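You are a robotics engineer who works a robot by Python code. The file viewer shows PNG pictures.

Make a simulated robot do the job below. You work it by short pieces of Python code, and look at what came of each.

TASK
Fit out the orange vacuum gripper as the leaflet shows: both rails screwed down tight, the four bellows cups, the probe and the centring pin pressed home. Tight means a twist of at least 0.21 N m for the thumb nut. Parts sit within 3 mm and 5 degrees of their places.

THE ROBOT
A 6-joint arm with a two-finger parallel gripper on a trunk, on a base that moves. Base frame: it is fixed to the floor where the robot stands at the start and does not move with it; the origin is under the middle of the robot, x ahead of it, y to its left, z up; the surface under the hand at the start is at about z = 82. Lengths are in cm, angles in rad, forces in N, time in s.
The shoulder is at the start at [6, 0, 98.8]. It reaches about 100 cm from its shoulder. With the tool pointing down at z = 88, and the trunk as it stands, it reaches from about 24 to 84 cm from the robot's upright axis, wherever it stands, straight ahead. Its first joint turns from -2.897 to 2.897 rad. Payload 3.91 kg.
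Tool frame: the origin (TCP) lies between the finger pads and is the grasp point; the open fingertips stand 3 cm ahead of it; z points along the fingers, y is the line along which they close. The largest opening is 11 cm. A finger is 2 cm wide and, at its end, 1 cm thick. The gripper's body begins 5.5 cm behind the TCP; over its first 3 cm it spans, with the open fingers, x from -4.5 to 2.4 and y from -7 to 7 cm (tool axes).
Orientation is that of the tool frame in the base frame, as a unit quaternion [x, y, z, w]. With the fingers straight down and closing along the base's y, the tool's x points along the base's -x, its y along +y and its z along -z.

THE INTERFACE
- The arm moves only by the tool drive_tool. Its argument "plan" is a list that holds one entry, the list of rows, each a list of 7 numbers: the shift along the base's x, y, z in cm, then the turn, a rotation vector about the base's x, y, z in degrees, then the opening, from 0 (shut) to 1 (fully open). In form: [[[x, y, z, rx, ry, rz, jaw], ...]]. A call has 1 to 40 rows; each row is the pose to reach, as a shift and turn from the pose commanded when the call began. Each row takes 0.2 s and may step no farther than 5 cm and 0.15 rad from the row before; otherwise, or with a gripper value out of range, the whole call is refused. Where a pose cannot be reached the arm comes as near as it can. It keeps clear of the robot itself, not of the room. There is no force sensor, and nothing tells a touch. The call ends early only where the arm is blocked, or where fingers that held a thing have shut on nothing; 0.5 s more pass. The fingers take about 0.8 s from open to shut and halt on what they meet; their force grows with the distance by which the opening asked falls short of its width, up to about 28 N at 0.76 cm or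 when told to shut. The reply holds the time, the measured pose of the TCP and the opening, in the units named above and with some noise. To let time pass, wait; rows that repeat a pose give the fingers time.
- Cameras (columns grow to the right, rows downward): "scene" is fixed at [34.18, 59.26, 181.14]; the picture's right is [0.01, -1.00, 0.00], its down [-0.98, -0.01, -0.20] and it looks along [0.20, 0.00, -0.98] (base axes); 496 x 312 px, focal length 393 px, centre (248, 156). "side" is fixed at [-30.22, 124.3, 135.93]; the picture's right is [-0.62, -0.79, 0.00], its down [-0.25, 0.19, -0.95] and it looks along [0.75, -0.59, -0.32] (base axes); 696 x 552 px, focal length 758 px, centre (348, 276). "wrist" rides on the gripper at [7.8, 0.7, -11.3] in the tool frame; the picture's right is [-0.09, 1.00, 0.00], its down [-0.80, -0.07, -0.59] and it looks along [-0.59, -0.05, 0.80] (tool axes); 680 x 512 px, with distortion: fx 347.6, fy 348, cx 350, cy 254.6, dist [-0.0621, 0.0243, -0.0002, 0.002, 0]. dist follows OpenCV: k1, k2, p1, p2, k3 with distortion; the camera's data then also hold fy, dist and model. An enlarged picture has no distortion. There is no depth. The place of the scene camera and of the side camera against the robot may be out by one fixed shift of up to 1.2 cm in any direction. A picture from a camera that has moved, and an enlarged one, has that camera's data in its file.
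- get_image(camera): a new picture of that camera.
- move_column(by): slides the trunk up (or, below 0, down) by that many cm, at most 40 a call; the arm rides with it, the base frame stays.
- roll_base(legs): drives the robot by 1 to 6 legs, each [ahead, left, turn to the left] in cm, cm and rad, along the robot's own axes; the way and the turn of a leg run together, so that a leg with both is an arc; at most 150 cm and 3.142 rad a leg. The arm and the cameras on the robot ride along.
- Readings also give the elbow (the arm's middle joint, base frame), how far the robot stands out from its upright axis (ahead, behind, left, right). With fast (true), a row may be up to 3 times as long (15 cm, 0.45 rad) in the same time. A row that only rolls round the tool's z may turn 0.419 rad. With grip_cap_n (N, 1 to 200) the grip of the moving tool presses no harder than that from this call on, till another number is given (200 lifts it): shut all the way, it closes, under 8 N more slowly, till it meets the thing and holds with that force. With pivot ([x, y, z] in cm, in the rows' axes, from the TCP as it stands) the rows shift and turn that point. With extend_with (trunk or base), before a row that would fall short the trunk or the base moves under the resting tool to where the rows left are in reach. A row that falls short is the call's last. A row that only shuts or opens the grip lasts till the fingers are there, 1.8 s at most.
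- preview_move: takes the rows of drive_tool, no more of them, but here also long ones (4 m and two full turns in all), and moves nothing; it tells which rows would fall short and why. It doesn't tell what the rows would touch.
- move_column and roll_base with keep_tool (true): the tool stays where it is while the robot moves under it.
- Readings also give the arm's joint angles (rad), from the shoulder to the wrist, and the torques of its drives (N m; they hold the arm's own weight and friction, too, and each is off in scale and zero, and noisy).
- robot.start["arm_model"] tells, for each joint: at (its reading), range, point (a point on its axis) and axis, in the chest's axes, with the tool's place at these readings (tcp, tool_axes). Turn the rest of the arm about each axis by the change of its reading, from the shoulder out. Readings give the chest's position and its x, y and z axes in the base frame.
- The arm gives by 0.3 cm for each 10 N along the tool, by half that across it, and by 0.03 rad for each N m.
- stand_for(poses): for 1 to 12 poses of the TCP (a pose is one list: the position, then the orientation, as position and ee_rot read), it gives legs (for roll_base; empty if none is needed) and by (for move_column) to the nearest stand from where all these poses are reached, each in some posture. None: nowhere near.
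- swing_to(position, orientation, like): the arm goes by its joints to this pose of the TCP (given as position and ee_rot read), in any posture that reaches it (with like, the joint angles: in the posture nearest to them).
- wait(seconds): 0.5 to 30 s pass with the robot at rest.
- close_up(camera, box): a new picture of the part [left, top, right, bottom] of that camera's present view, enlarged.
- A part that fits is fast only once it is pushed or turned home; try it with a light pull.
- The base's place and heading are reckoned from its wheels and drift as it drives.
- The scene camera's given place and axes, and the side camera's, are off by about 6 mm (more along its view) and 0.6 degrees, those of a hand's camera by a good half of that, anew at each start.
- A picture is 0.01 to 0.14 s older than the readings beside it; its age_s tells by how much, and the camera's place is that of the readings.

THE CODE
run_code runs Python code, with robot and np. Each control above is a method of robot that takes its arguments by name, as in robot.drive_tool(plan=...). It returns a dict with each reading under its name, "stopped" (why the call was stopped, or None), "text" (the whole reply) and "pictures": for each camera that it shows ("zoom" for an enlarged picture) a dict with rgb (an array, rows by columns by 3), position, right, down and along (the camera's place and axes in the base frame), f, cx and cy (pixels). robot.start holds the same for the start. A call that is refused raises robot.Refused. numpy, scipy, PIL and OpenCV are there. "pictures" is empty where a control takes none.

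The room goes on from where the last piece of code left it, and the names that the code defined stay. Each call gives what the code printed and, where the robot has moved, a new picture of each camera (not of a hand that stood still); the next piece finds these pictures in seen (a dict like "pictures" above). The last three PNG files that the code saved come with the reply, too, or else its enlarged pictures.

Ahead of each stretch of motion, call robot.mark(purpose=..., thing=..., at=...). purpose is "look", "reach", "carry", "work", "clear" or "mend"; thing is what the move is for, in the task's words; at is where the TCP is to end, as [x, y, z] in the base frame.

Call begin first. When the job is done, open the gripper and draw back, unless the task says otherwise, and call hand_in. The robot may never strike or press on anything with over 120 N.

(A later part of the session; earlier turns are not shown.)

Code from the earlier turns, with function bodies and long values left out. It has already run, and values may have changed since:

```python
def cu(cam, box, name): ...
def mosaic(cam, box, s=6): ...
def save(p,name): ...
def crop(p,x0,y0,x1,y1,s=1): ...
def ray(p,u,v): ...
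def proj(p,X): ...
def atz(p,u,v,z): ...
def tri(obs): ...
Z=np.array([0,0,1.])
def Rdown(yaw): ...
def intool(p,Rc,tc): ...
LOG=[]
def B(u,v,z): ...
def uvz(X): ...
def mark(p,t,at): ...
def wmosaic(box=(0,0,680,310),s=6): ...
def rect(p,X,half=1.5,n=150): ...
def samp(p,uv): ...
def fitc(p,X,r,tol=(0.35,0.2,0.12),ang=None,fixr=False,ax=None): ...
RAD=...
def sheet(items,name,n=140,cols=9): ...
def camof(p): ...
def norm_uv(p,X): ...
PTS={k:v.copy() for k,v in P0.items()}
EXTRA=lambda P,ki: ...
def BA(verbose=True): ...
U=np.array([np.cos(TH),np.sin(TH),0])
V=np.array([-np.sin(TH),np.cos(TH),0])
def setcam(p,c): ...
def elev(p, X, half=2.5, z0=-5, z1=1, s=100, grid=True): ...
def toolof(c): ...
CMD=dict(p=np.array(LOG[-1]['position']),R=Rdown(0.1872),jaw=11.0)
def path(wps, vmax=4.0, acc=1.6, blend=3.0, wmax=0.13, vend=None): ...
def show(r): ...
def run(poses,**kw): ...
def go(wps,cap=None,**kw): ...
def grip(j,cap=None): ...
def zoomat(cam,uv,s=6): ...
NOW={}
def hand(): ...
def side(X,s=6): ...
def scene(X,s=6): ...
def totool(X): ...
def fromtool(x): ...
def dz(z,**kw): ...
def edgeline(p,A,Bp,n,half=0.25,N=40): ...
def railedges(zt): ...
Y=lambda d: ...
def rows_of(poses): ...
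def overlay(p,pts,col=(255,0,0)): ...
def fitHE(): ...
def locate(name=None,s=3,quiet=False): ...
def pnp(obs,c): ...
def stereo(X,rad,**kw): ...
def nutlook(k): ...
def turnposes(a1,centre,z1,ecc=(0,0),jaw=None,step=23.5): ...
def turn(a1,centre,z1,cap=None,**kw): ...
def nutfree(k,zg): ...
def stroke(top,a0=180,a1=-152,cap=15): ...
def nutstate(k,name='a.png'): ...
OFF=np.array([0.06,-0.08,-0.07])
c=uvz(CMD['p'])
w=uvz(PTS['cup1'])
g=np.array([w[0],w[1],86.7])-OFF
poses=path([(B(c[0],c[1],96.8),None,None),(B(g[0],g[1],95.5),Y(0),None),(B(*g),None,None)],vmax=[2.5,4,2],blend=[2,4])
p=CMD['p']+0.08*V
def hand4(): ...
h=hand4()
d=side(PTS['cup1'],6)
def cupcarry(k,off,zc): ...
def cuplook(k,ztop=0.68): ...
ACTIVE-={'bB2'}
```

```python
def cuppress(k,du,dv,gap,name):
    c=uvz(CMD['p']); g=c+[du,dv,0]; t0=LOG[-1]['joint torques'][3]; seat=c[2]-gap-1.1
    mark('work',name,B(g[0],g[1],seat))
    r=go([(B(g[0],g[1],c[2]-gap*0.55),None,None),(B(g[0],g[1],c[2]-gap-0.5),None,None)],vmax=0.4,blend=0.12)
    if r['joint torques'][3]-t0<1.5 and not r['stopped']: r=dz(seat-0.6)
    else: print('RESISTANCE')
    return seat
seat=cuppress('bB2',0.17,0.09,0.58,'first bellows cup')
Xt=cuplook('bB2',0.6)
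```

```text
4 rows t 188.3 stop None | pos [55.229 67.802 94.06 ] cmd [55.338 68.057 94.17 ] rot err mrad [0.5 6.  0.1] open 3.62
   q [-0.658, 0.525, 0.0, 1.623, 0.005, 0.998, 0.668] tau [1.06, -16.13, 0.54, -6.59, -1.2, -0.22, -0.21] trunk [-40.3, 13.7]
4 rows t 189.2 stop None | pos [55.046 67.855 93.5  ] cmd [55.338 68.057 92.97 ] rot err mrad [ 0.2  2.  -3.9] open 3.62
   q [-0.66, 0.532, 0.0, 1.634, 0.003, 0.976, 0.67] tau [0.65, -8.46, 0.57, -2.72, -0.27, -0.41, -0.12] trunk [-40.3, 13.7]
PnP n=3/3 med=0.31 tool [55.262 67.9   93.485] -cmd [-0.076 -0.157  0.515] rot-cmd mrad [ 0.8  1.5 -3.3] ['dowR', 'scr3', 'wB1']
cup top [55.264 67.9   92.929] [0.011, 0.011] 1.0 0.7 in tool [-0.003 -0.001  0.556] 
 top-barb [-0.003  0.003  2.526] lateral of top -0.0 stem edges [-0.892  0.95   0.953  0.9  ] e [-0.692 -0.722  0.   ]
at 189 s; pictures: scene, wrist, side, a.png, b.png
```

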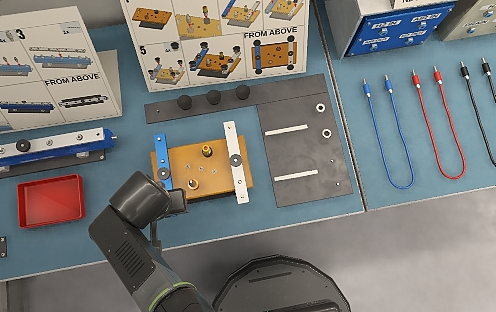

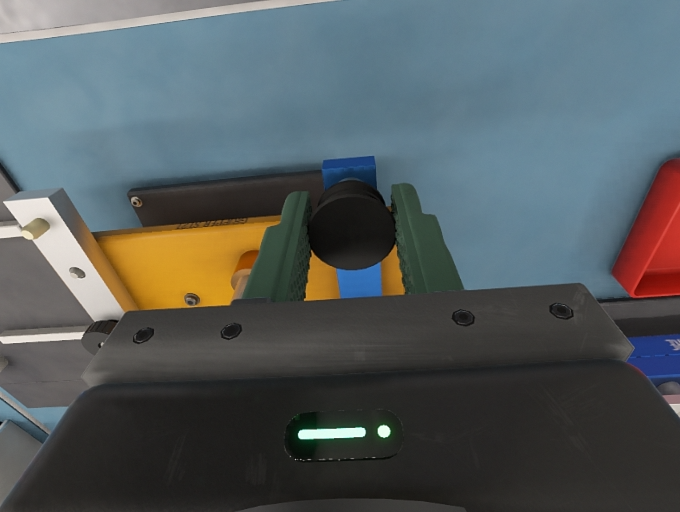

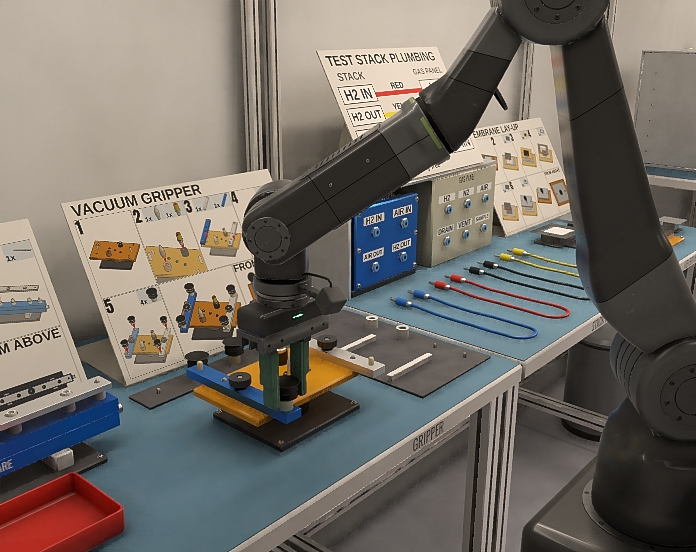

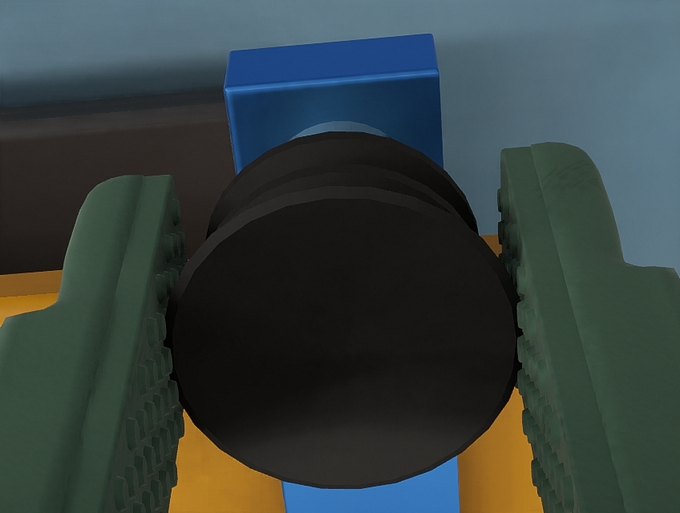

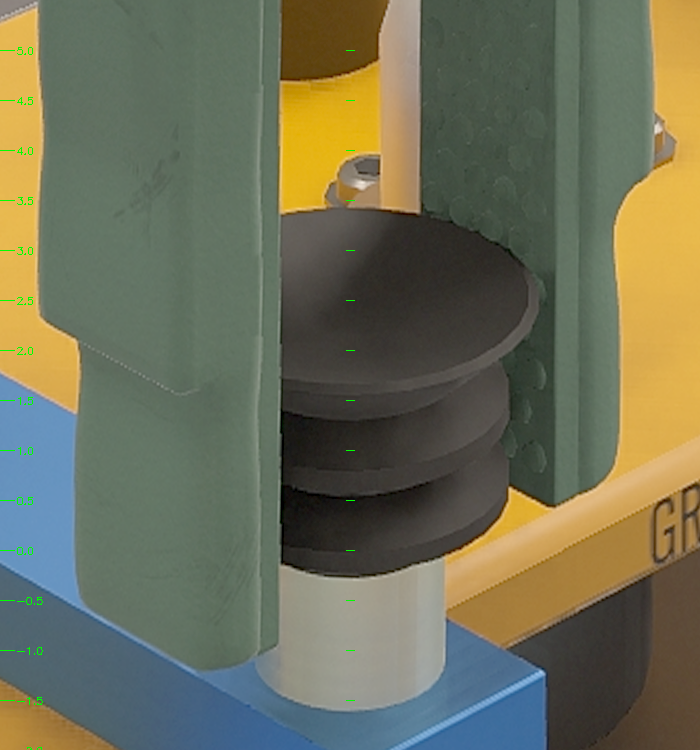

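```python
r=dz(seat+0.2)
Xt=cuplook('bB2',0.58)
```

```text
3 rows t 190.0 stop None | pos [55.047 67.865 93.5  ] cmd [55.338 68.057 93.77 ] rot err mrad [ 0.4  4.  -3.9] open 3.62
   q [-0.66, 0.529, 0.0, 1.634, 0.005, 0.979, 0.67] tau [-0.35, -18.5, 0.37, -8.17, -0.97, -0.36, -0.18] trunk [-40.3, 13.7]
PnP n=3/3 med=0.26 tool [55.261 67.898 93.492] -cmd [-0.077 -0.159 -0.278] rot-cmd mrad [ 0.6  3.7 -3.2] ['dowR', 'scr3', 'wB1']
cup top [55.287 67.902 92.915] [0.004, 0.004] 1.0 0.65 in tool [-0.028  0.003  0.577] 
 top-barb [0.019 0.005 2.512] lateral of top -0.017 stem edges [-0.894  0.95   0.953  0.9  ] e [-0.692 -0.722  0.   ]
at 190 s; pictures: scene, wrist, side, a.png, b.png
```

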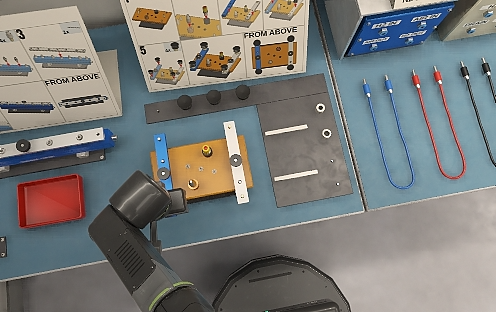

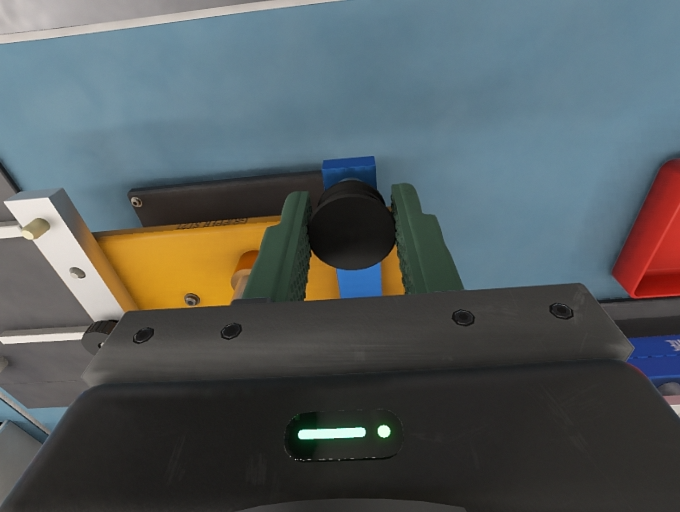

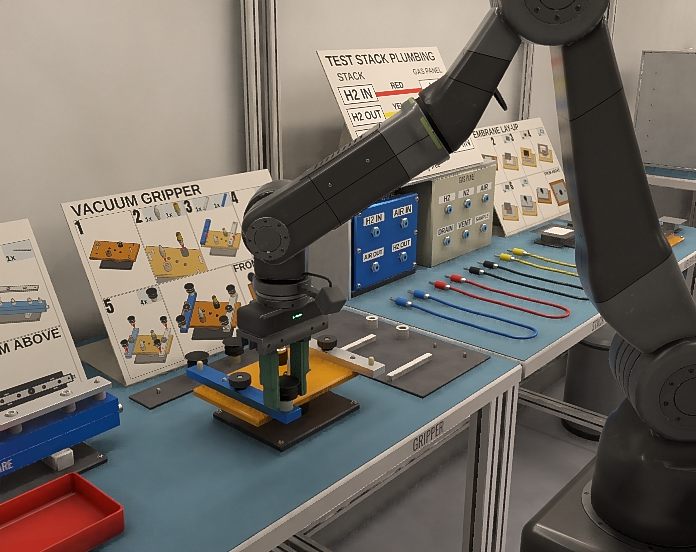

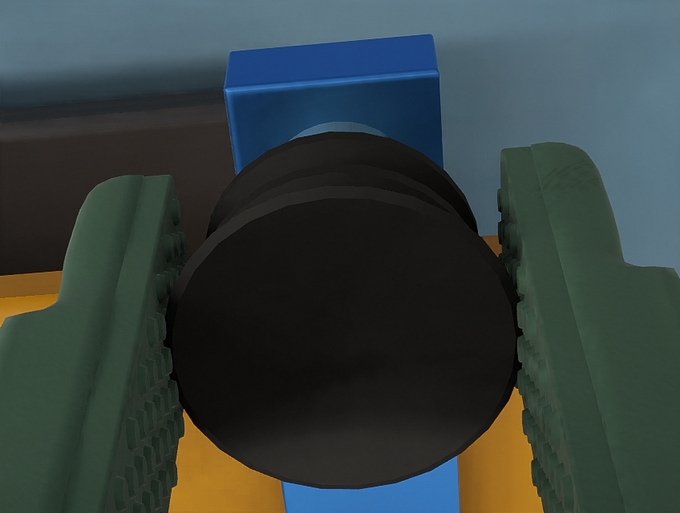

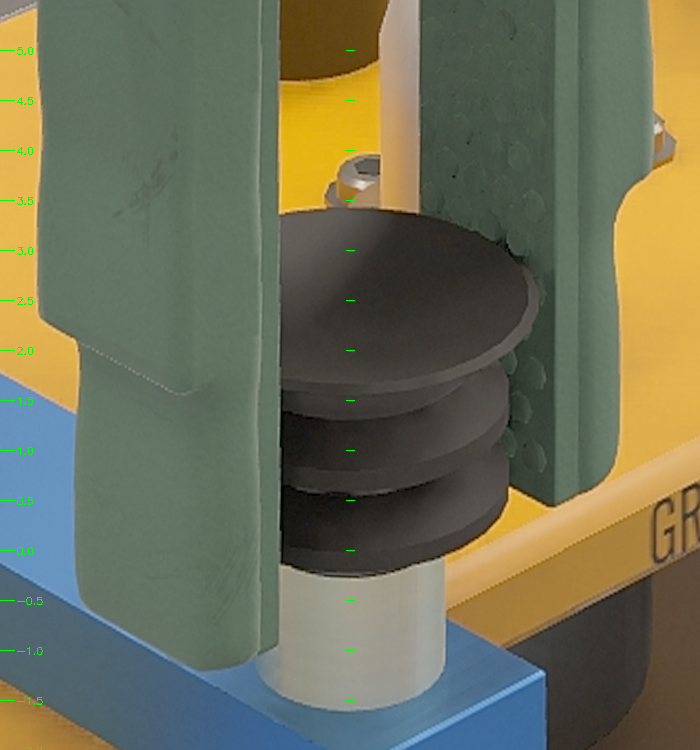

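```python
print(uvz(PTS['bB1'])); PTS['bB1']=stereo(PTS['bB1'],.28)
PTS['cpeg1']=stereo(PTS['cup1']-2.8*Z,.185); RAD['cpeg1']=.183; ACTIVE|={'cpeg1'}
def cupreach(k,prev,name,off):
    c=uvz(CMD['p']); w=uvz(PTS[k]); g=np.array([w[0],w[1],86.7])-off
    mark('clear',prev,B(c[0],c[1],97.5))
    grip(5.3)
    mark('reach',name,B(*g))
    go([(B(c[0],c[1],99.8),None,None),(B(g[0],g[1],97.5),None,None),(B(*g),None,None)],vmax=[2.5,4,2],blend=[3,4.5])
    locate(); h=hand4(); save(h,'a.png')
    X,rr,q=fitc(h,PTS[k],1.88,tol=(0.6,0.25,0.12),ang=np.linspace(-75,75,60),fixr=True); print('cup in tool',totool(X),q); return totool(X)
x=cupreach('cup2','first bellows cup','second bellows cup',np.array([0.02,-0.14,-0.12]))
```

```text
[72.263 67.862 90.403]
[72.263 67.862 90.399] [0.0, 0.0] 0.29 0.8 0.284 1.0
[82.043 68.414 83.207] [0.004, 0.004] 0.18 0.88 0.184 1.0
1 rows t 190.8 stop None | pos [55.213 67.937 93.81 ] cmd [55.338 68.057 93.77 ] rot err mrad [ 2.5  5.8 -1.9] open 5.31
   q [-0.66, 0.529, 0.0, 1.628, 0.005, 0.984, 0.67] tau [0.46, -15.78, 0.47, -6.5, -0.84, 0.08, -0.12] trunk [-40.3, 13.7]
16 rows t 194.3 stop None | pos [81.939 60.799 86.91 ] cmd [82.027 61.061 86.82 ] rot err mrad [ 2.2  1.8 -1.9] open 5.31
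   q [-0.321, 1.054, 0.0, 0.862, 0.0, 1.225, 0.332] tau [0.3, -28.16, 0.47, -7.33, -0.93, -0.03, -0.14] trunk [-40.3, 13.7]
PnP n=1/1 med=0.09 tool [81.965 60.809 86.828] -cmd [-0.062 -0.252  0.008] rot-cmd mrad [ 2.4  2.5 -1.5] ['cpeg1']
cup in tool [-0.12   0.03   0.823] 0.9333333333333333
at 194 s; pictures: scene, wrist, side, a.png
```

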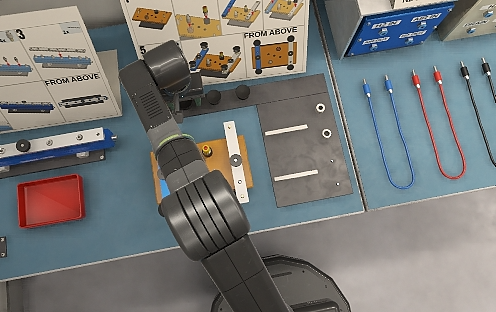

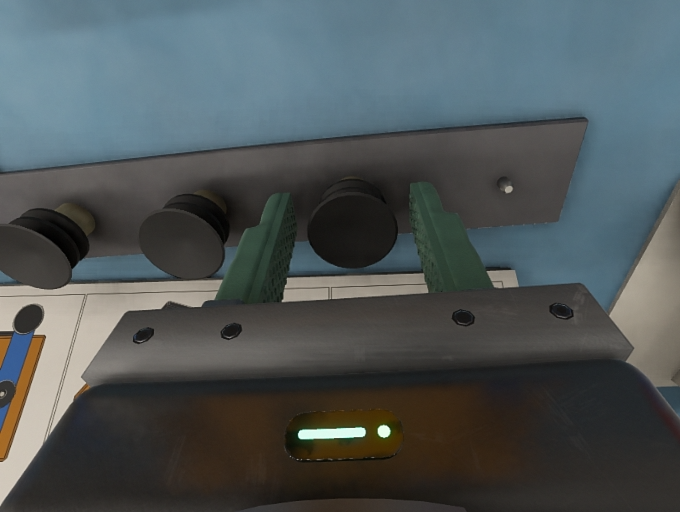

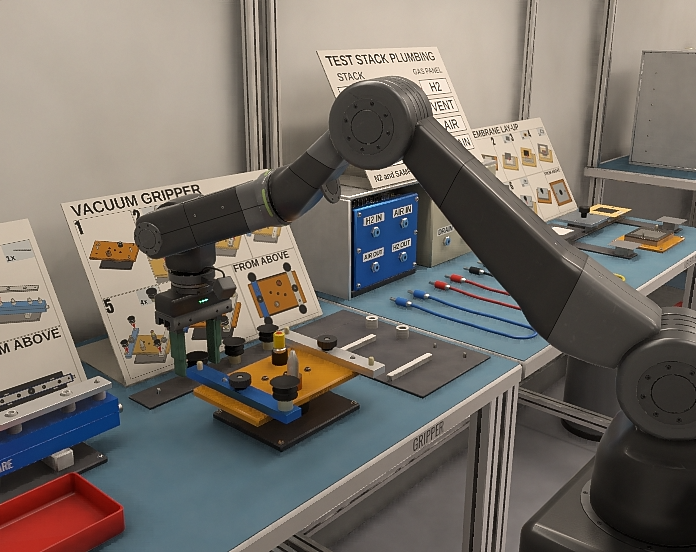

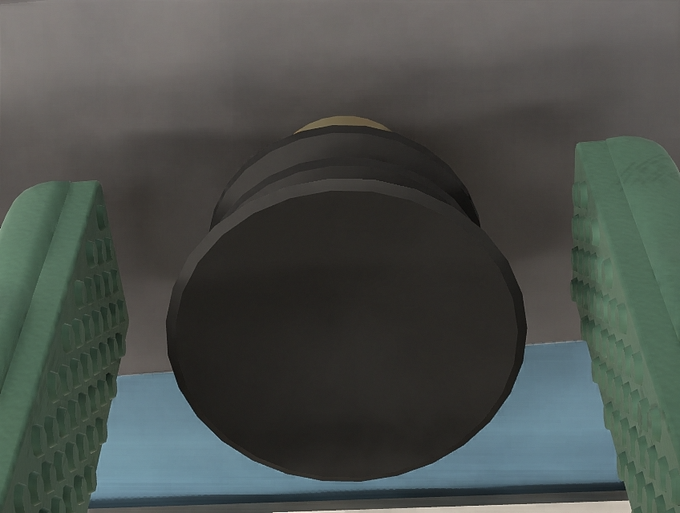

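```python
r=grip(0); assert 3.4<r['opening']<3.9
mark('carry','second bellows cup',PTS['bB1']+3.2*Z)
ACTIVE-={'bB1'}
r=cupcarry('bB1',[0.06,-0.12],97.6)
Xt=cuplook('bB1',0.7)
```

```text
1 rows t 195.4 stop None | pos [81.962 60.815 86.95 ] cmd [82.027 61.061 86.82 ] rot err mrad [-1.6  4.2  0.1] open 3.63
   q [-0.321, 1.056, 0.0, 0.859, 0.0, 1.23, 0.333] tau [0.16, -27.36, 0.28, -7.82, -0.99, 0.01, -0.14] trunk [-40.3, 13.7]
11 rows t 198.1 stop None | pos [72.183 67.871 95.07 ] cmd [72.203 67.982 95.25 ] rot err mrad [-1.6  4.2  0.1] open 3.63
   q [-0.482, 0.805, 0.0, 1.1, 0.0, 1.241, 0.494] tau [-0.2, -23.87, 0.55, -7.48, -0.99, 0.01, -0.09] trunk [-40.3, 13.7]
PnP n=5/5 med=0.60 tool [72.267 67.856 95.081] -cmd [ 0.064 -0.126 -0.169] rot-cmd mrad [-1.3  4.6 -0.6] ['cpeg1', 'dowL', 'probe', 'scr1', 'wB2']
cup top [72.215 67.866 94.329] [0.0, 0.0] 0.97 0.73 in tool [0.049 0.011 0.753] 
 top-barb [-0.048  0.004  3.929] lateral of top 0.026 stem edges [-0.938  0.8    0.982  0.95 ] e [-0.601 -0.799  0.   ]
at 198 s; pictures: scene, wrist, side, a.png, b.png
```

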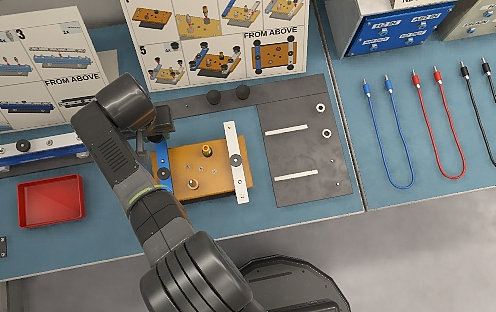

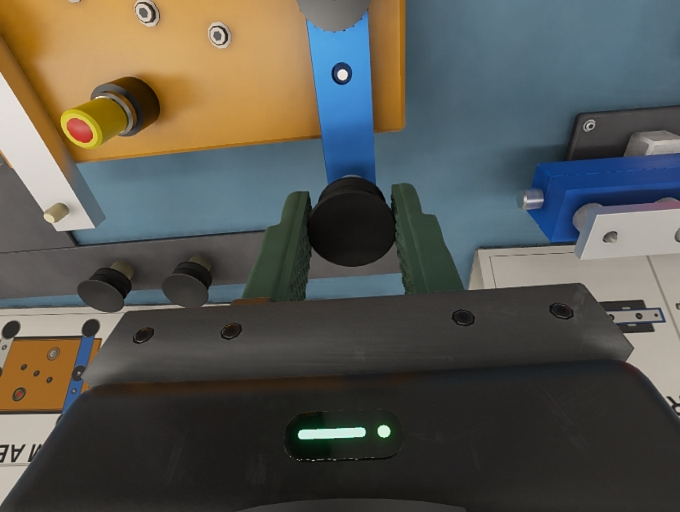

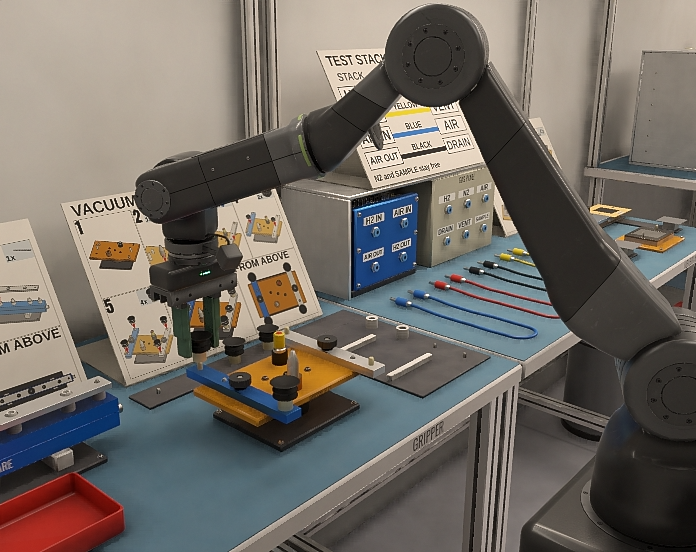

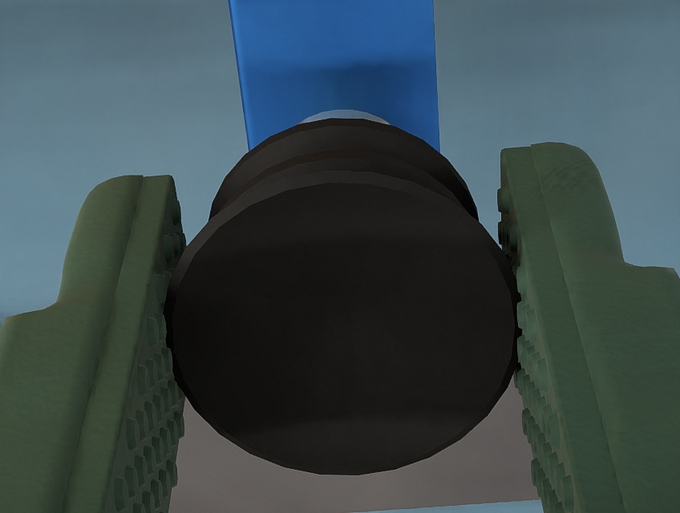

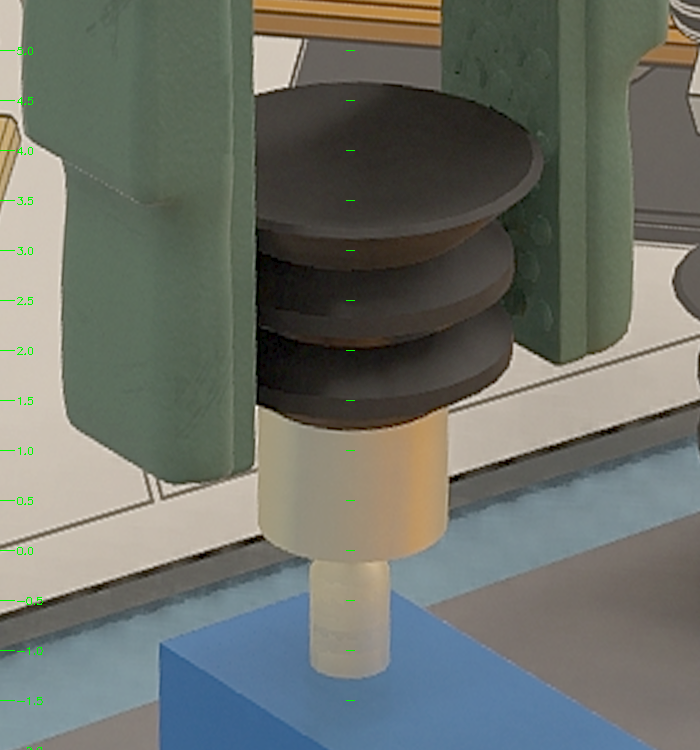

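```python
seat=cuppress('bB1',0.045,0.0,0.32,'second bellows cup')
Xt=cuplook('bB1',0.75)
if abs(Xt[2]-PTS['bB1'][2]-2.51)<0.06:
    r=dz(seat+0.17); Xt=cuplook('bB1',0.75)
```

```text
3 rows t 199.1 stop None | pos [72.133 67.819 94.35 ] cmd [72.248 67.982 94.43 ] rot err mrad [-1.8  2.2  0.1] open 3.63
   q [-0.483, 0.813, 0.0, 1.108, 0.0, 1.223, 0.494] tau [-0.15, -23.1, 0.39, -7.17, -0.69, 0.2, -0.18] trunk [-40.3, 13.7]
4 rows t 200.0 stop None | pos [72.261 67.908 93.66 ] cmd [72.248 67.982 93.23 ] rot err mrad [-5.8  2.5  2. ] open 3.63
   q [-0.483, 0.824, 0.0, 1.11, -0.003, 1.213, 0.496] tau [-0.46, -16.53, 0.28, -4.7, 0.27, -0.34, -0.22] trunk [-40.3, 13.7]
PnP n=5/5 med=0.70 tool [72.334 67.863 93.651] -cmd [ 0.086 -0.119  0.421] rot-cmd mrad [-5.6  3.7 -0.9] ['cpeg1', 'dowL', 'probe', 'scr1', 'wB2']
cup top [72.277 67.863 92.926] [0.003, 0.003] 0.95 0.83 in tool [0.055 0.003 0.726] 
 top-barb [0.013 0.    2.526] lateral of top -0.008 stem edges [-0.965  0.9    0.951  0.95 ] e [-0.601 -0.799  0.   ]
3 rows t 200.8 stop None | pos [72.262 67.918 93.66 ] cmd [72.248 67.982 94.   ] rot err mrad [-5.6  4.5  2. ] open 3.63
   q [-0.483, 0.82, 0.0, 1.11, -0.003, 1.215, 0.496] tau [-1.63, -26.41, 0.51, -8.7, -0.63, -0.11, -0.16] trunk [-40.3, 13.7]
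PnP n=5/5 med=0.56 tool [72.341 67.866 93.654] -cmd [ 0.093 -0.117 -0.346] rot-cmd mrad [-6.   5.4 -1.1] ['cpeg1', 'dowL', 'probe', 'scr1', 'wB2']
cup top [72.279 67.862 92.926] [0.006, 0.006] 0.97 0.8 in tool [0.059 0.    0.729] 
 top-barb [ 0.016 -0.     2.527] lateral of top -0.009 stem edges [-0.962  0.7    0.952  0.95 ] e [-0.601 -0.799  0.   ]
at 201 s; pictures: scene, wrist, side, a.png, b.png
```

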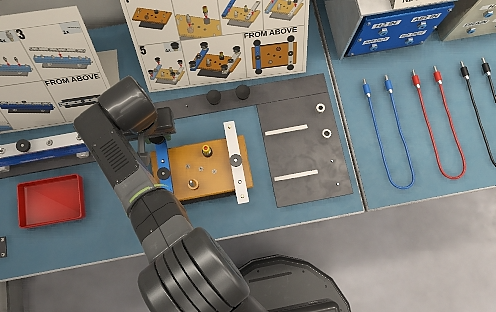

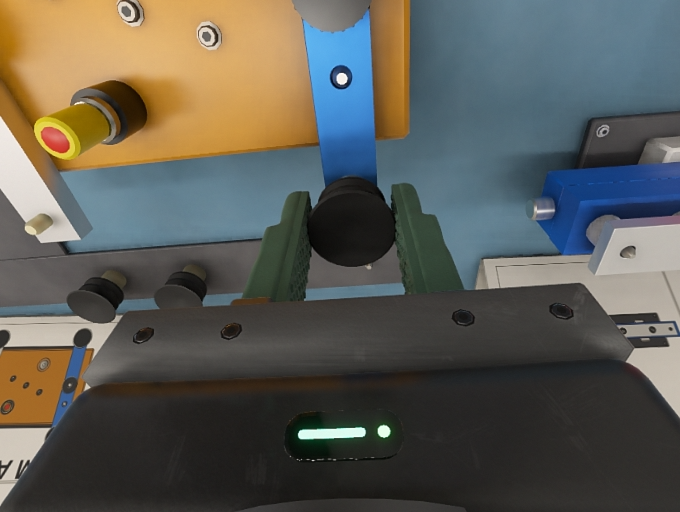

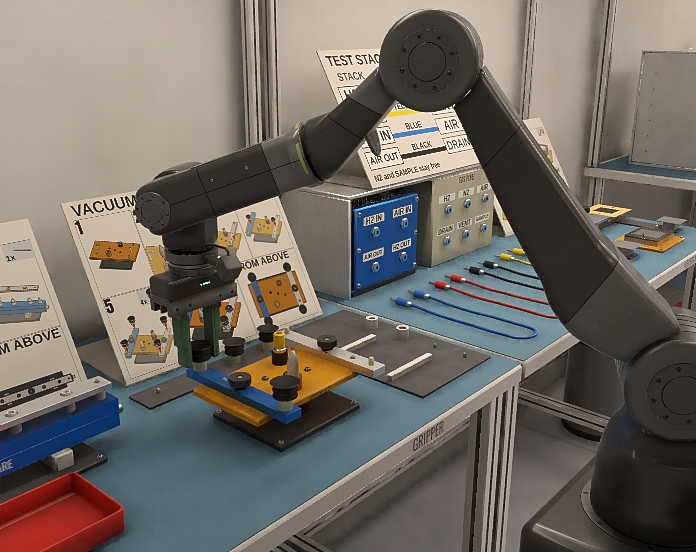

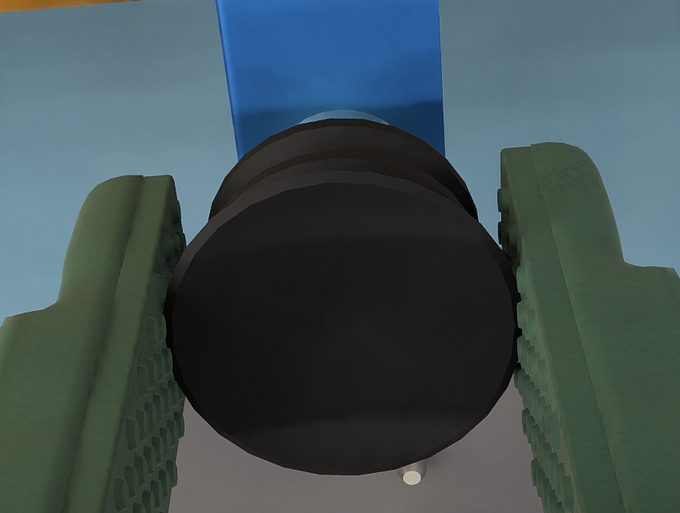

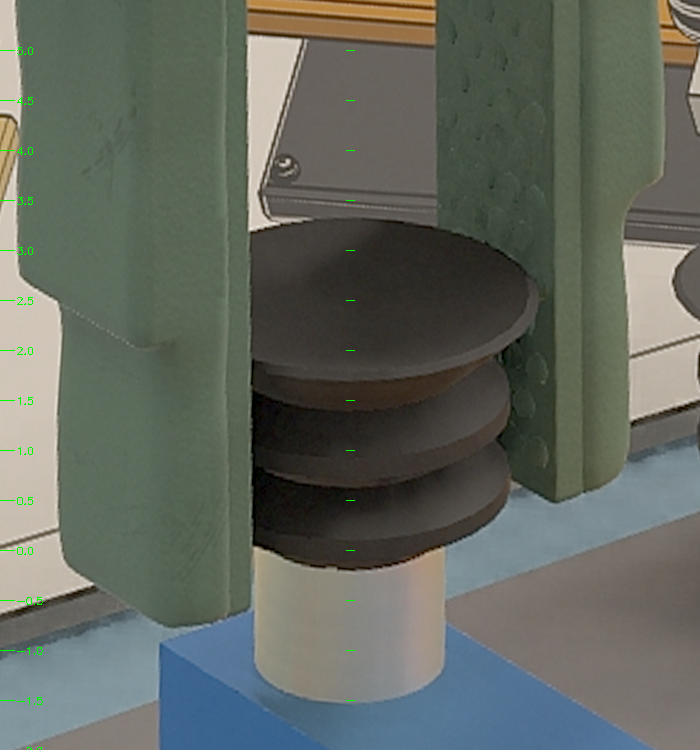

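```python
PTS['cpeg2']=PTS['cup2']-2.8*Z; RAD['cpeg2']=.183; ACTIVE|={'cpeg2'}
x=cupreach('cup3','second bellows cup','third bellows cup',np.array([0.03,-0.14,-0.05]))
```

```text
1 rows t 201.6 stop None | pos [72.203 68.04  93.98 ] cmd [72.248 67.982 94.   ] rot err mrad [2.4 3.8 2. ] open 5.31
   q [-0.482, 0.819, 0.0, 1.108, 0.003, 1.215, 0.492] tau [0.77, -23.01, 0.38, -7.67, -0.83, 0.03, -0.22] trunk [-40.3, 13.7]
14 rows t 204.9 stop None | pos [82.036 53.424 86.54 ] cmd [82.019 53.56  86.75 ] rot err mrad [2.4 3.8 2. ] open 5.31
   q [-0.211, 1.03, 0.0, 0.922, 0.003, 1.194, 0.222] tau [0.21, -27.4, 0.31, -7.2, -0.91, 0.04, -0.17] trunk [-40.3, 13.7]
PnP n=1/1 med=0.05 tool [82.112 53.409 86.475] -cmd [ 0.093 -0.151 -0.275] rot-cmd mrad [2.5 4.2 2.3] ['cpeg2']
cup in tool [0.035 0.028 0.47 ] 0.8666666666666667
at 205 s; pictures: scene, wrist, side, a.png
```

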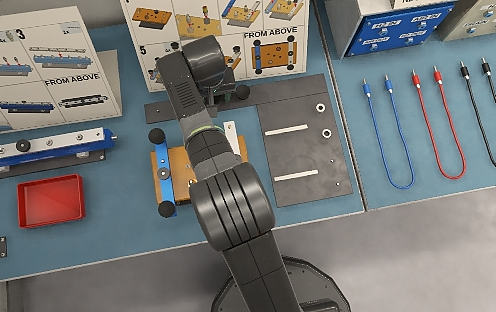

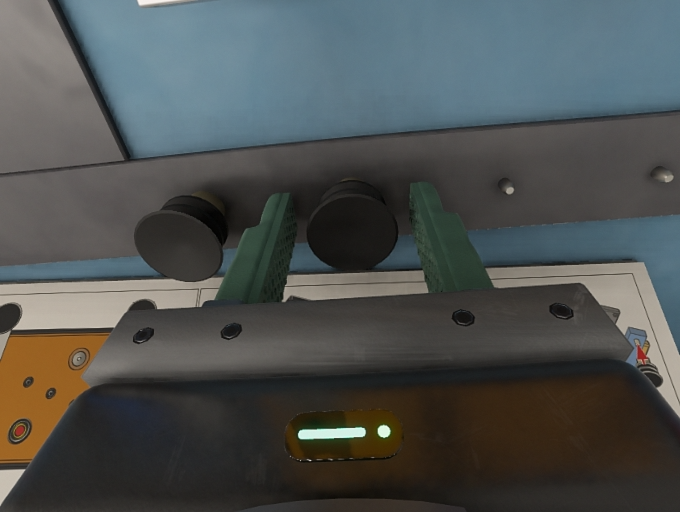

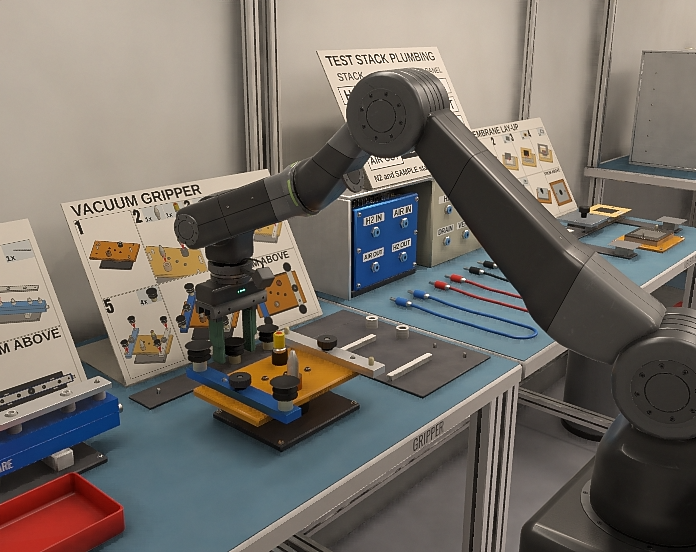

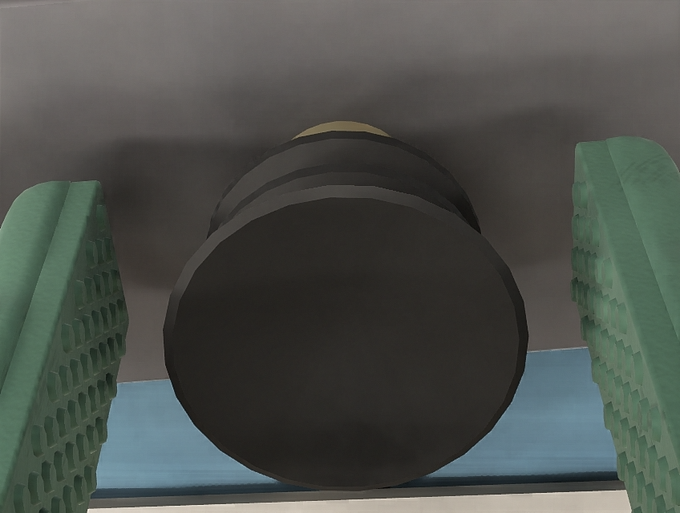

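```python
r=grip(0); assert 3.4<r['opening']<3.9
mark('carry','third bellows cup',PTS['wB1']+3.1*Z)
ACTIVE-={'wB1'}
r=cupcarry('wB1',[-0.03,-0.1],98.4)
Xt=cuplook('wB1',0.55)
```

```text
1 rows t 206.0 stop None | pos [82.075 53.417 86.55 ] cmd [82.019 53.56  86.75 ] rot err mrad [-2.   0.2  0.1] open 3.63
   q [-0.213, 1.03, 0.0, 0.922, -0.002, 1.19, 0.225] tau [-0.67, -25.52, 0.55, -6.58, -0.63, -0.15, -0.13] trunk [-40.3, 13.7]
15 rows t 210.0 stop None | pos [55.272 50.761 95.27 ] cmd [55.333 51.007 95.25 ] rot err mrad [0.2 2.  2. ] open 3.6
   q [-0.297, 0.4, 0.0, 1.773, 0.0, 0.969, 0.309] tau [0.28, -13.23, 0.25, -6.26, -0.87, -0.07, -0.13] trunk [-40.3, 13.7]
PnP n=5/8 med=0.49 tool [55.418 50.827 95.219] -cmd [ 0.085 -0.179 -0.031] rot-cmd mrad [-0.2  2.2 -0.8] ['dowR', 'peg1', 'peg2', 'scr2', 'studL']
cup top [55.478 50.847 94.695] [0.011, 0.011] 1.0 0.68 in tool [-0.061  0.02   0.525] 
 top-barb [ 0.175 -0.059  4.294] lateral of top -0.099 stem edges [-0.92   0.15   0.874  1.   ] e [-0.777 -0.63   0.   ]
at 210 s; pictures: scene, wrist, side, a.png, b.png
```

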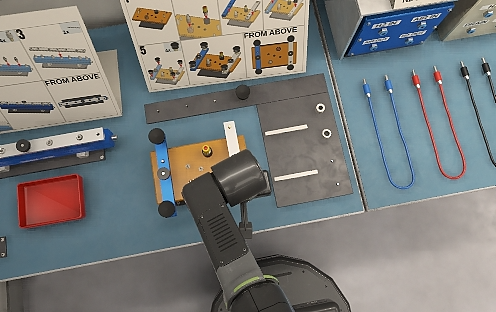

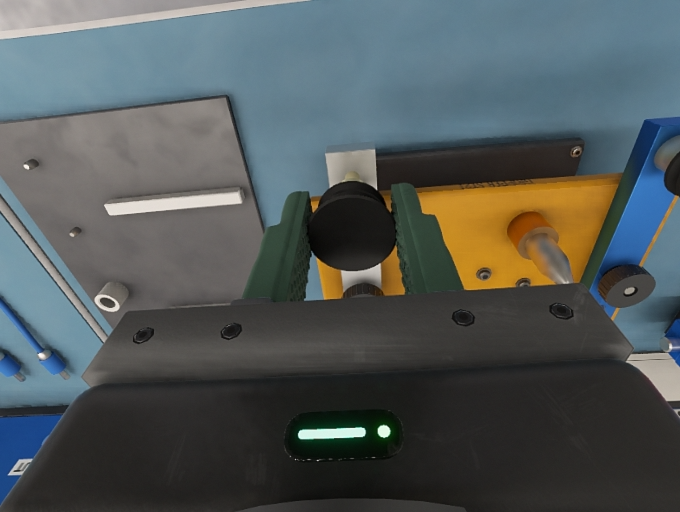

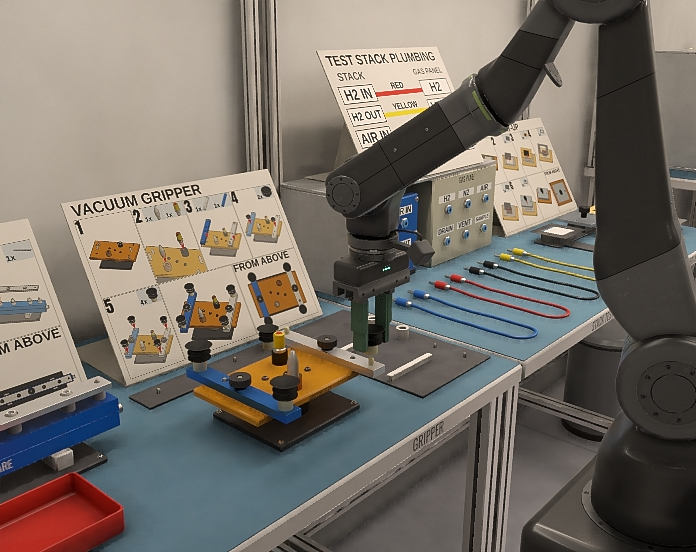

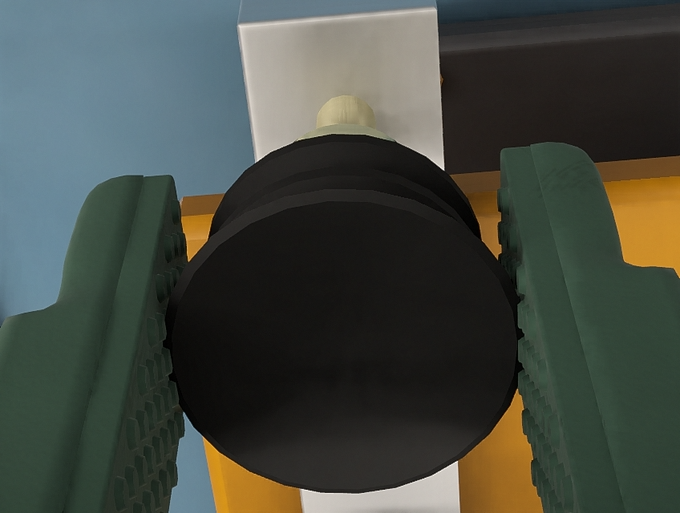

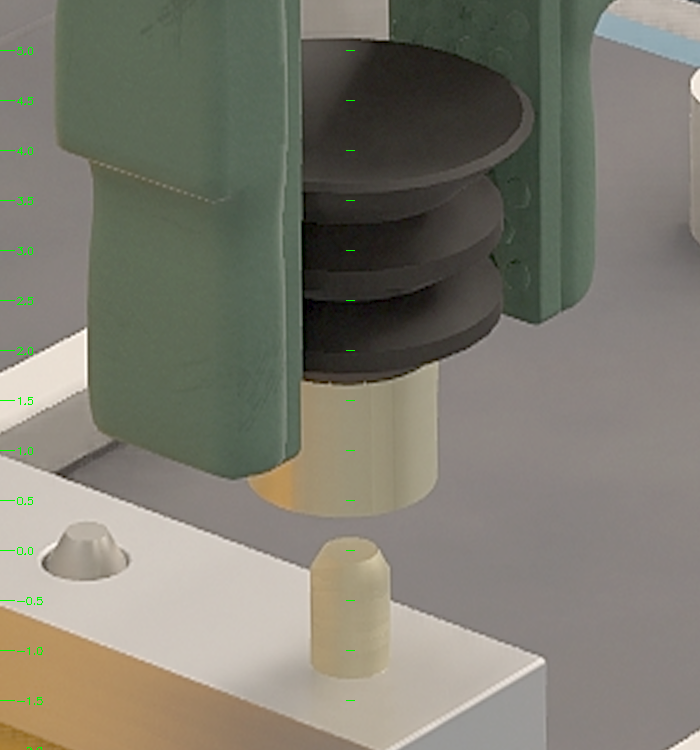

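```python
seat=cuppress('wB1',-0.155,0.06,0.68,'third bellows cup')
Xt=cuplook('wB1',0.53)
if abs(Xt[2]-PTS['wB1'][2]-2.51)<0.06:
    r=dz(seat+0.2); Xt=cuplook('wB1',0.53)
```

```text
4 rows t 211.3 stop None | pos [55.22  50.862 93.97 ] cmd [55.178 51.067 94.07 ] rot err mrad [-2.   0.2  0.1] open 3.6
   q [-0.3, 0.419, 0.0, 1.794, -0.002, 0.929, 0.314] tau [-0.71, -12.88, 0.54, -5.58, -0.56, 0.13, -0.16] trunk [-40.3, 13.7]
4 rows t 212.3 stop None | pos [55.263 50.875 93.47 ] cmd [55.178 51.067 92.87 ] rot err mrad [-2.2 -1.8  2. ] open 3.6
   q [-0.302, 0.431, 0.0, 1.801, -0.007, 0.908, 0.318] tau [-1.23, -6.08, 0.43, 0.68, 1.0, 0.32, -0.12] trunk [-40.3, 13.7]
PnP n=3/3 med=0.40 tool [55.191 50.885 93.482] -cmd [ 0.013 -0.182  0.612] rot-cmd mrad [-3.  -1.6  2.8] ['dowR', 'peg1', 'scr3']
cup top [55.295 50.895 92.907] [0.022, 0.022] 1.0 0.67 in tool [-0.104  0.012  0.575] 
 top-barb [-0.007 -0.012  2.506] lateral of top 0.013 stem edges [-0.886  0.35   0.951  0.9  ] e [-0.777 -0.63   0.   ]
3 rows t 213.2 stop None | pos [55.264 50.885 93.47 ] cmd [55.178 51.067 93.67 ] rot err mrad [-2.2 -1.8  2. ] open 3.59
   q [-0.302, 0.426, 0.0, 1.801, -0.005, 0.913, 0.318] tau [-0.73, -15.82, 0.57, -5.48, -0.23, 0.75, -0.14] trunk [-40.3, 13.7]
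PnP n=3/3 med=1.36 tool [55.302 50.731 93.408] -cmd [ 0.124 -0.336 -0.262] rot-cmd mrad [ 0.1 -1.4  0.4] ['dowR', 'peg1', 'scr3']
cup top [55.408 50.743 92.829] [0.018, 0.018] 1.0 0.7 in tool [-0.106  0.012  0.579] 
 top-barb [ 0.106 -0.164  2.428] lateral of top 0.021 stem edges [-0.873  0.45   0.95   0.8  ] e [-0.777 -0.63   0.   ]
at 213 s; pictures: scene, wrist, side, a.png, b.png
```

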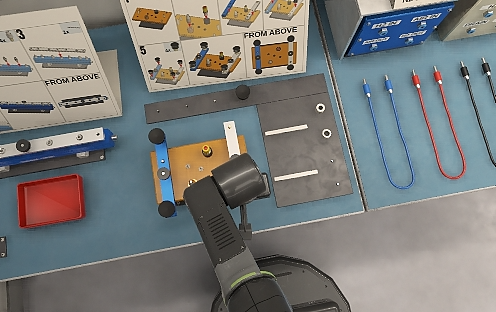

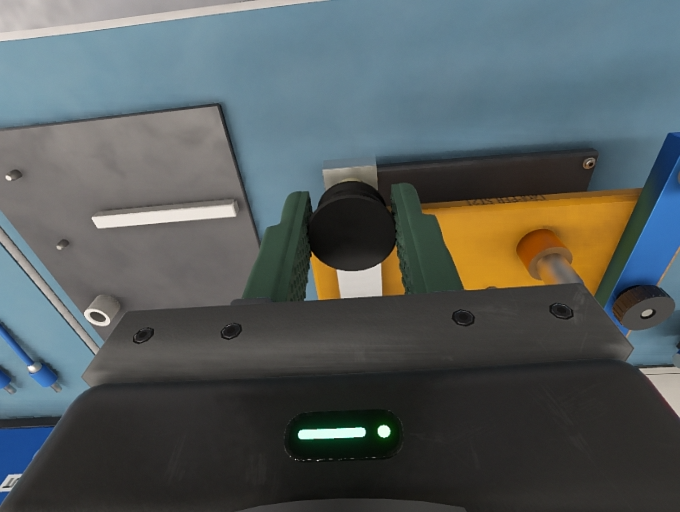

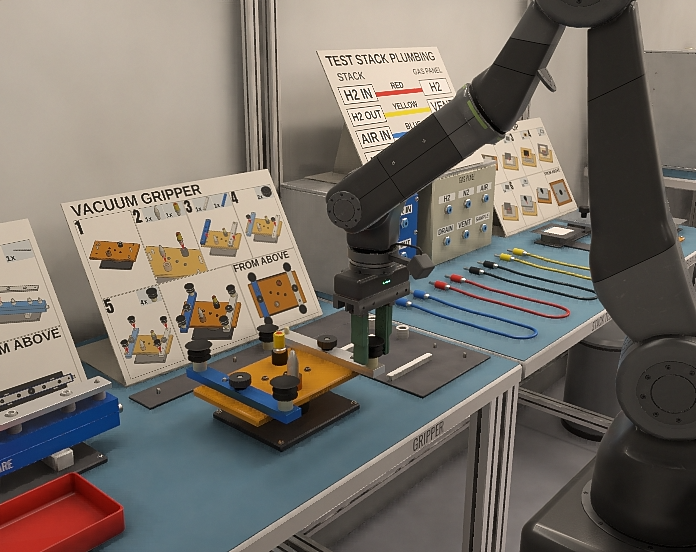

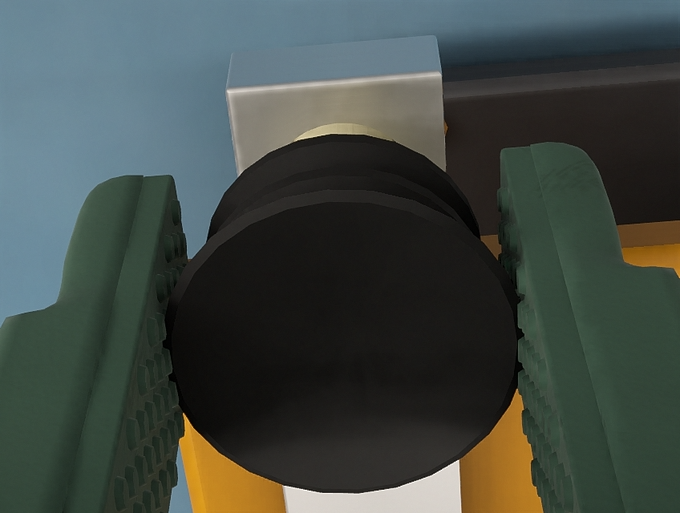

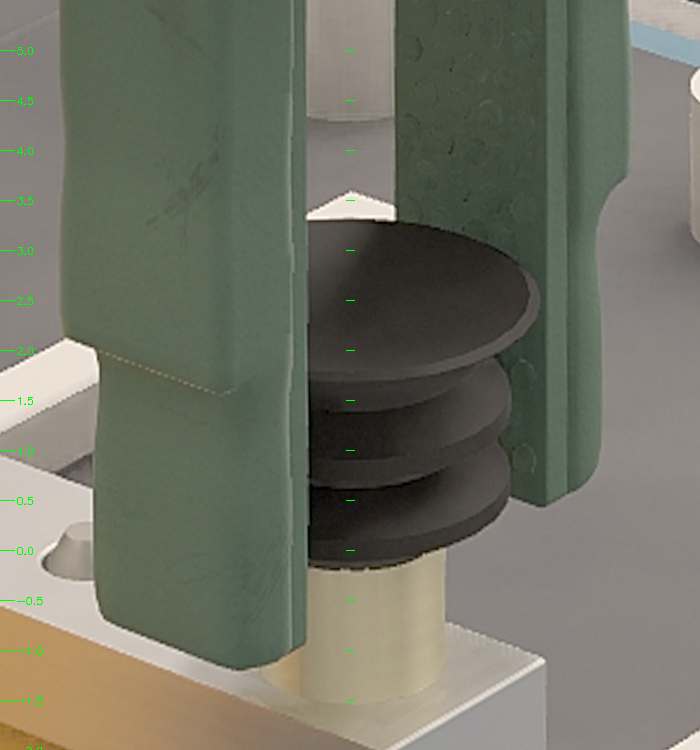

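```python
d0=side(PTS['wB1']+Z)
r=dz(93.78)
d1=side(PTS['wB1']+Z)
save(np.hstack([elev(d0,PTS['wB1'],2.5,-2,4),elev(d1,PTS['wB1'],2.5,-2,4)]),'a.png')
```

```text
1 rows t 213.6 stop None | pos [55.274 50.883 93.47 ] cmd [55.178 51.067 93.78 ] rot err mrad [-3.8  2.4  0.1] open 3.59
   q [-0.302, 0.428, 0.0, 1.799, -0.003, 0.915, 0.316] tau [-0.16, -15.91, 0.51, -7.33, -0.7, 0.32, -0.17] trunk [-40.3, 13.7]
at 214 s; pictures: scene, wrist, side, a.png
```

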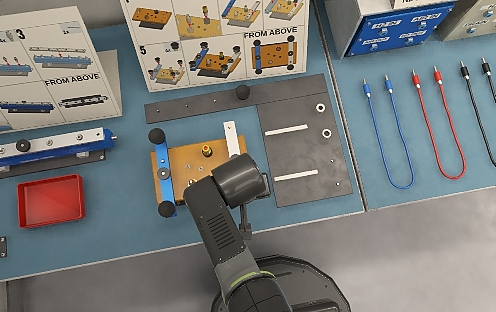

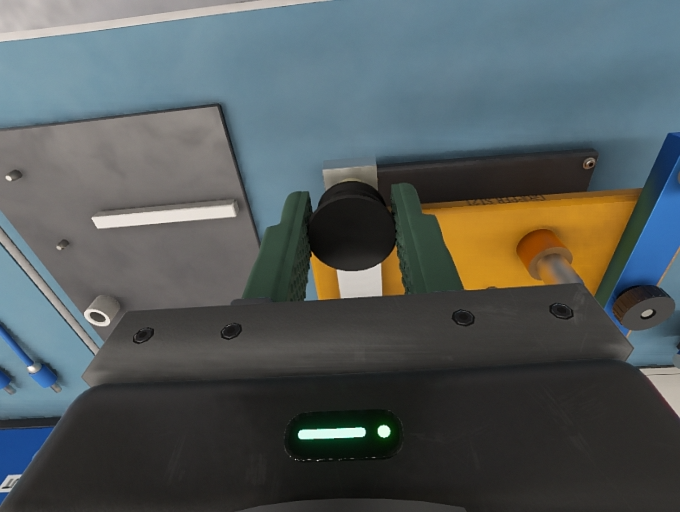

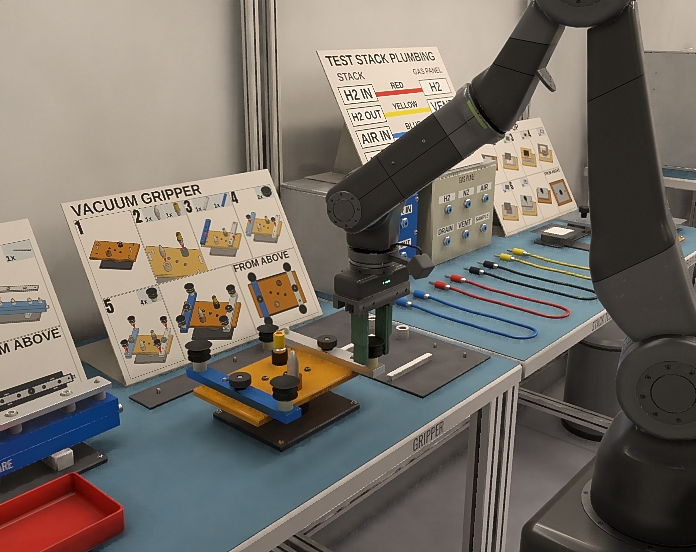

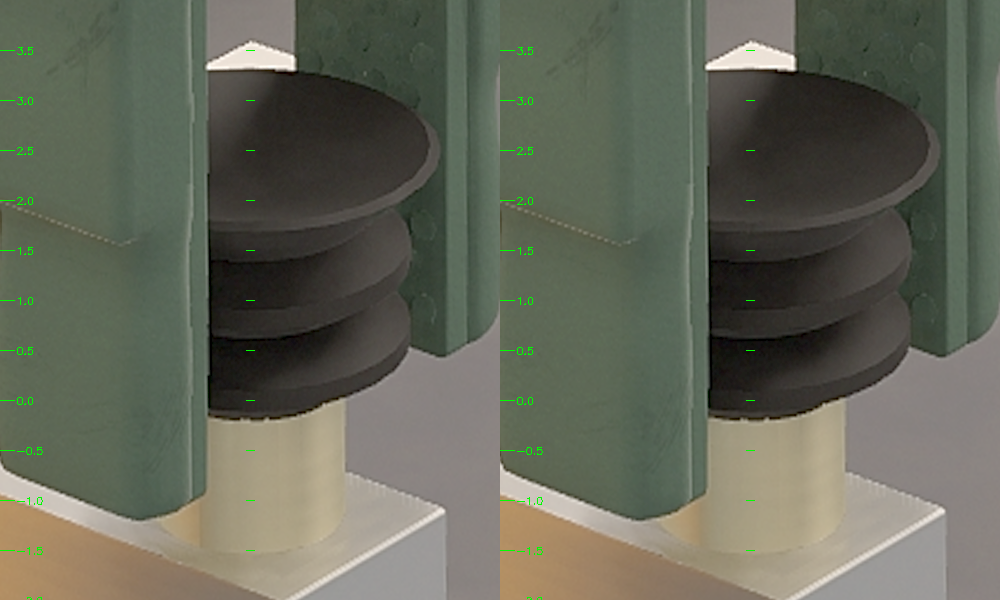

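```python
PTS['cpeg3']=PTS['cup3']-2.8*Z; RAD['cpeg3']=.183; ACTIVE|={'cpeg3'}
x=cupreach('cup4','third bellows cup','fourth bellows cup',np.array([0.04,-0.16,-0.08]))
```

```text
1 rows t 214.4 stop None | pos [55.054 51.014 93.89 ] cmd [55.178 51.067 93.78 ] rot err mrad [-3.8  2.4  0.1] open 5.32
   q [-0.304, 0.424, 0.0, 1.796, -0.003, 0.923, 0.318] tau [0.0, -13.73, 0.61, -5.43, -0.72, 0.07, -0.18] trunk [-40.3, 13.7]
16 rows t 218.0 stop None | pos [81.963 45.896 86.69 ] cmd [82.01  46.081 86.78 ] rot err mrad [-3.6  4.3  0.1] open 5.32
   q [-0.101, 1.018, 0.0, 0.944, -0.003, 1.182, 0.113] tau [0.33, -26.67, 0.52, -7.53, -0.91, -0.04, -0.23] trunk [-40.3, 13.7]
PnP n=1/1 med=0.03 tool [82.074 45.887 86.646] -cmd [ 0.064 -0.194 -0.134] rot-cmd mrad [-3.4  4.5  0.2] ['cpeg3']
cup in tool [-0.012  0.027  0.641] 0.9166666666666666
at 218 s; pictures: scene, wrist, side, a.png
```

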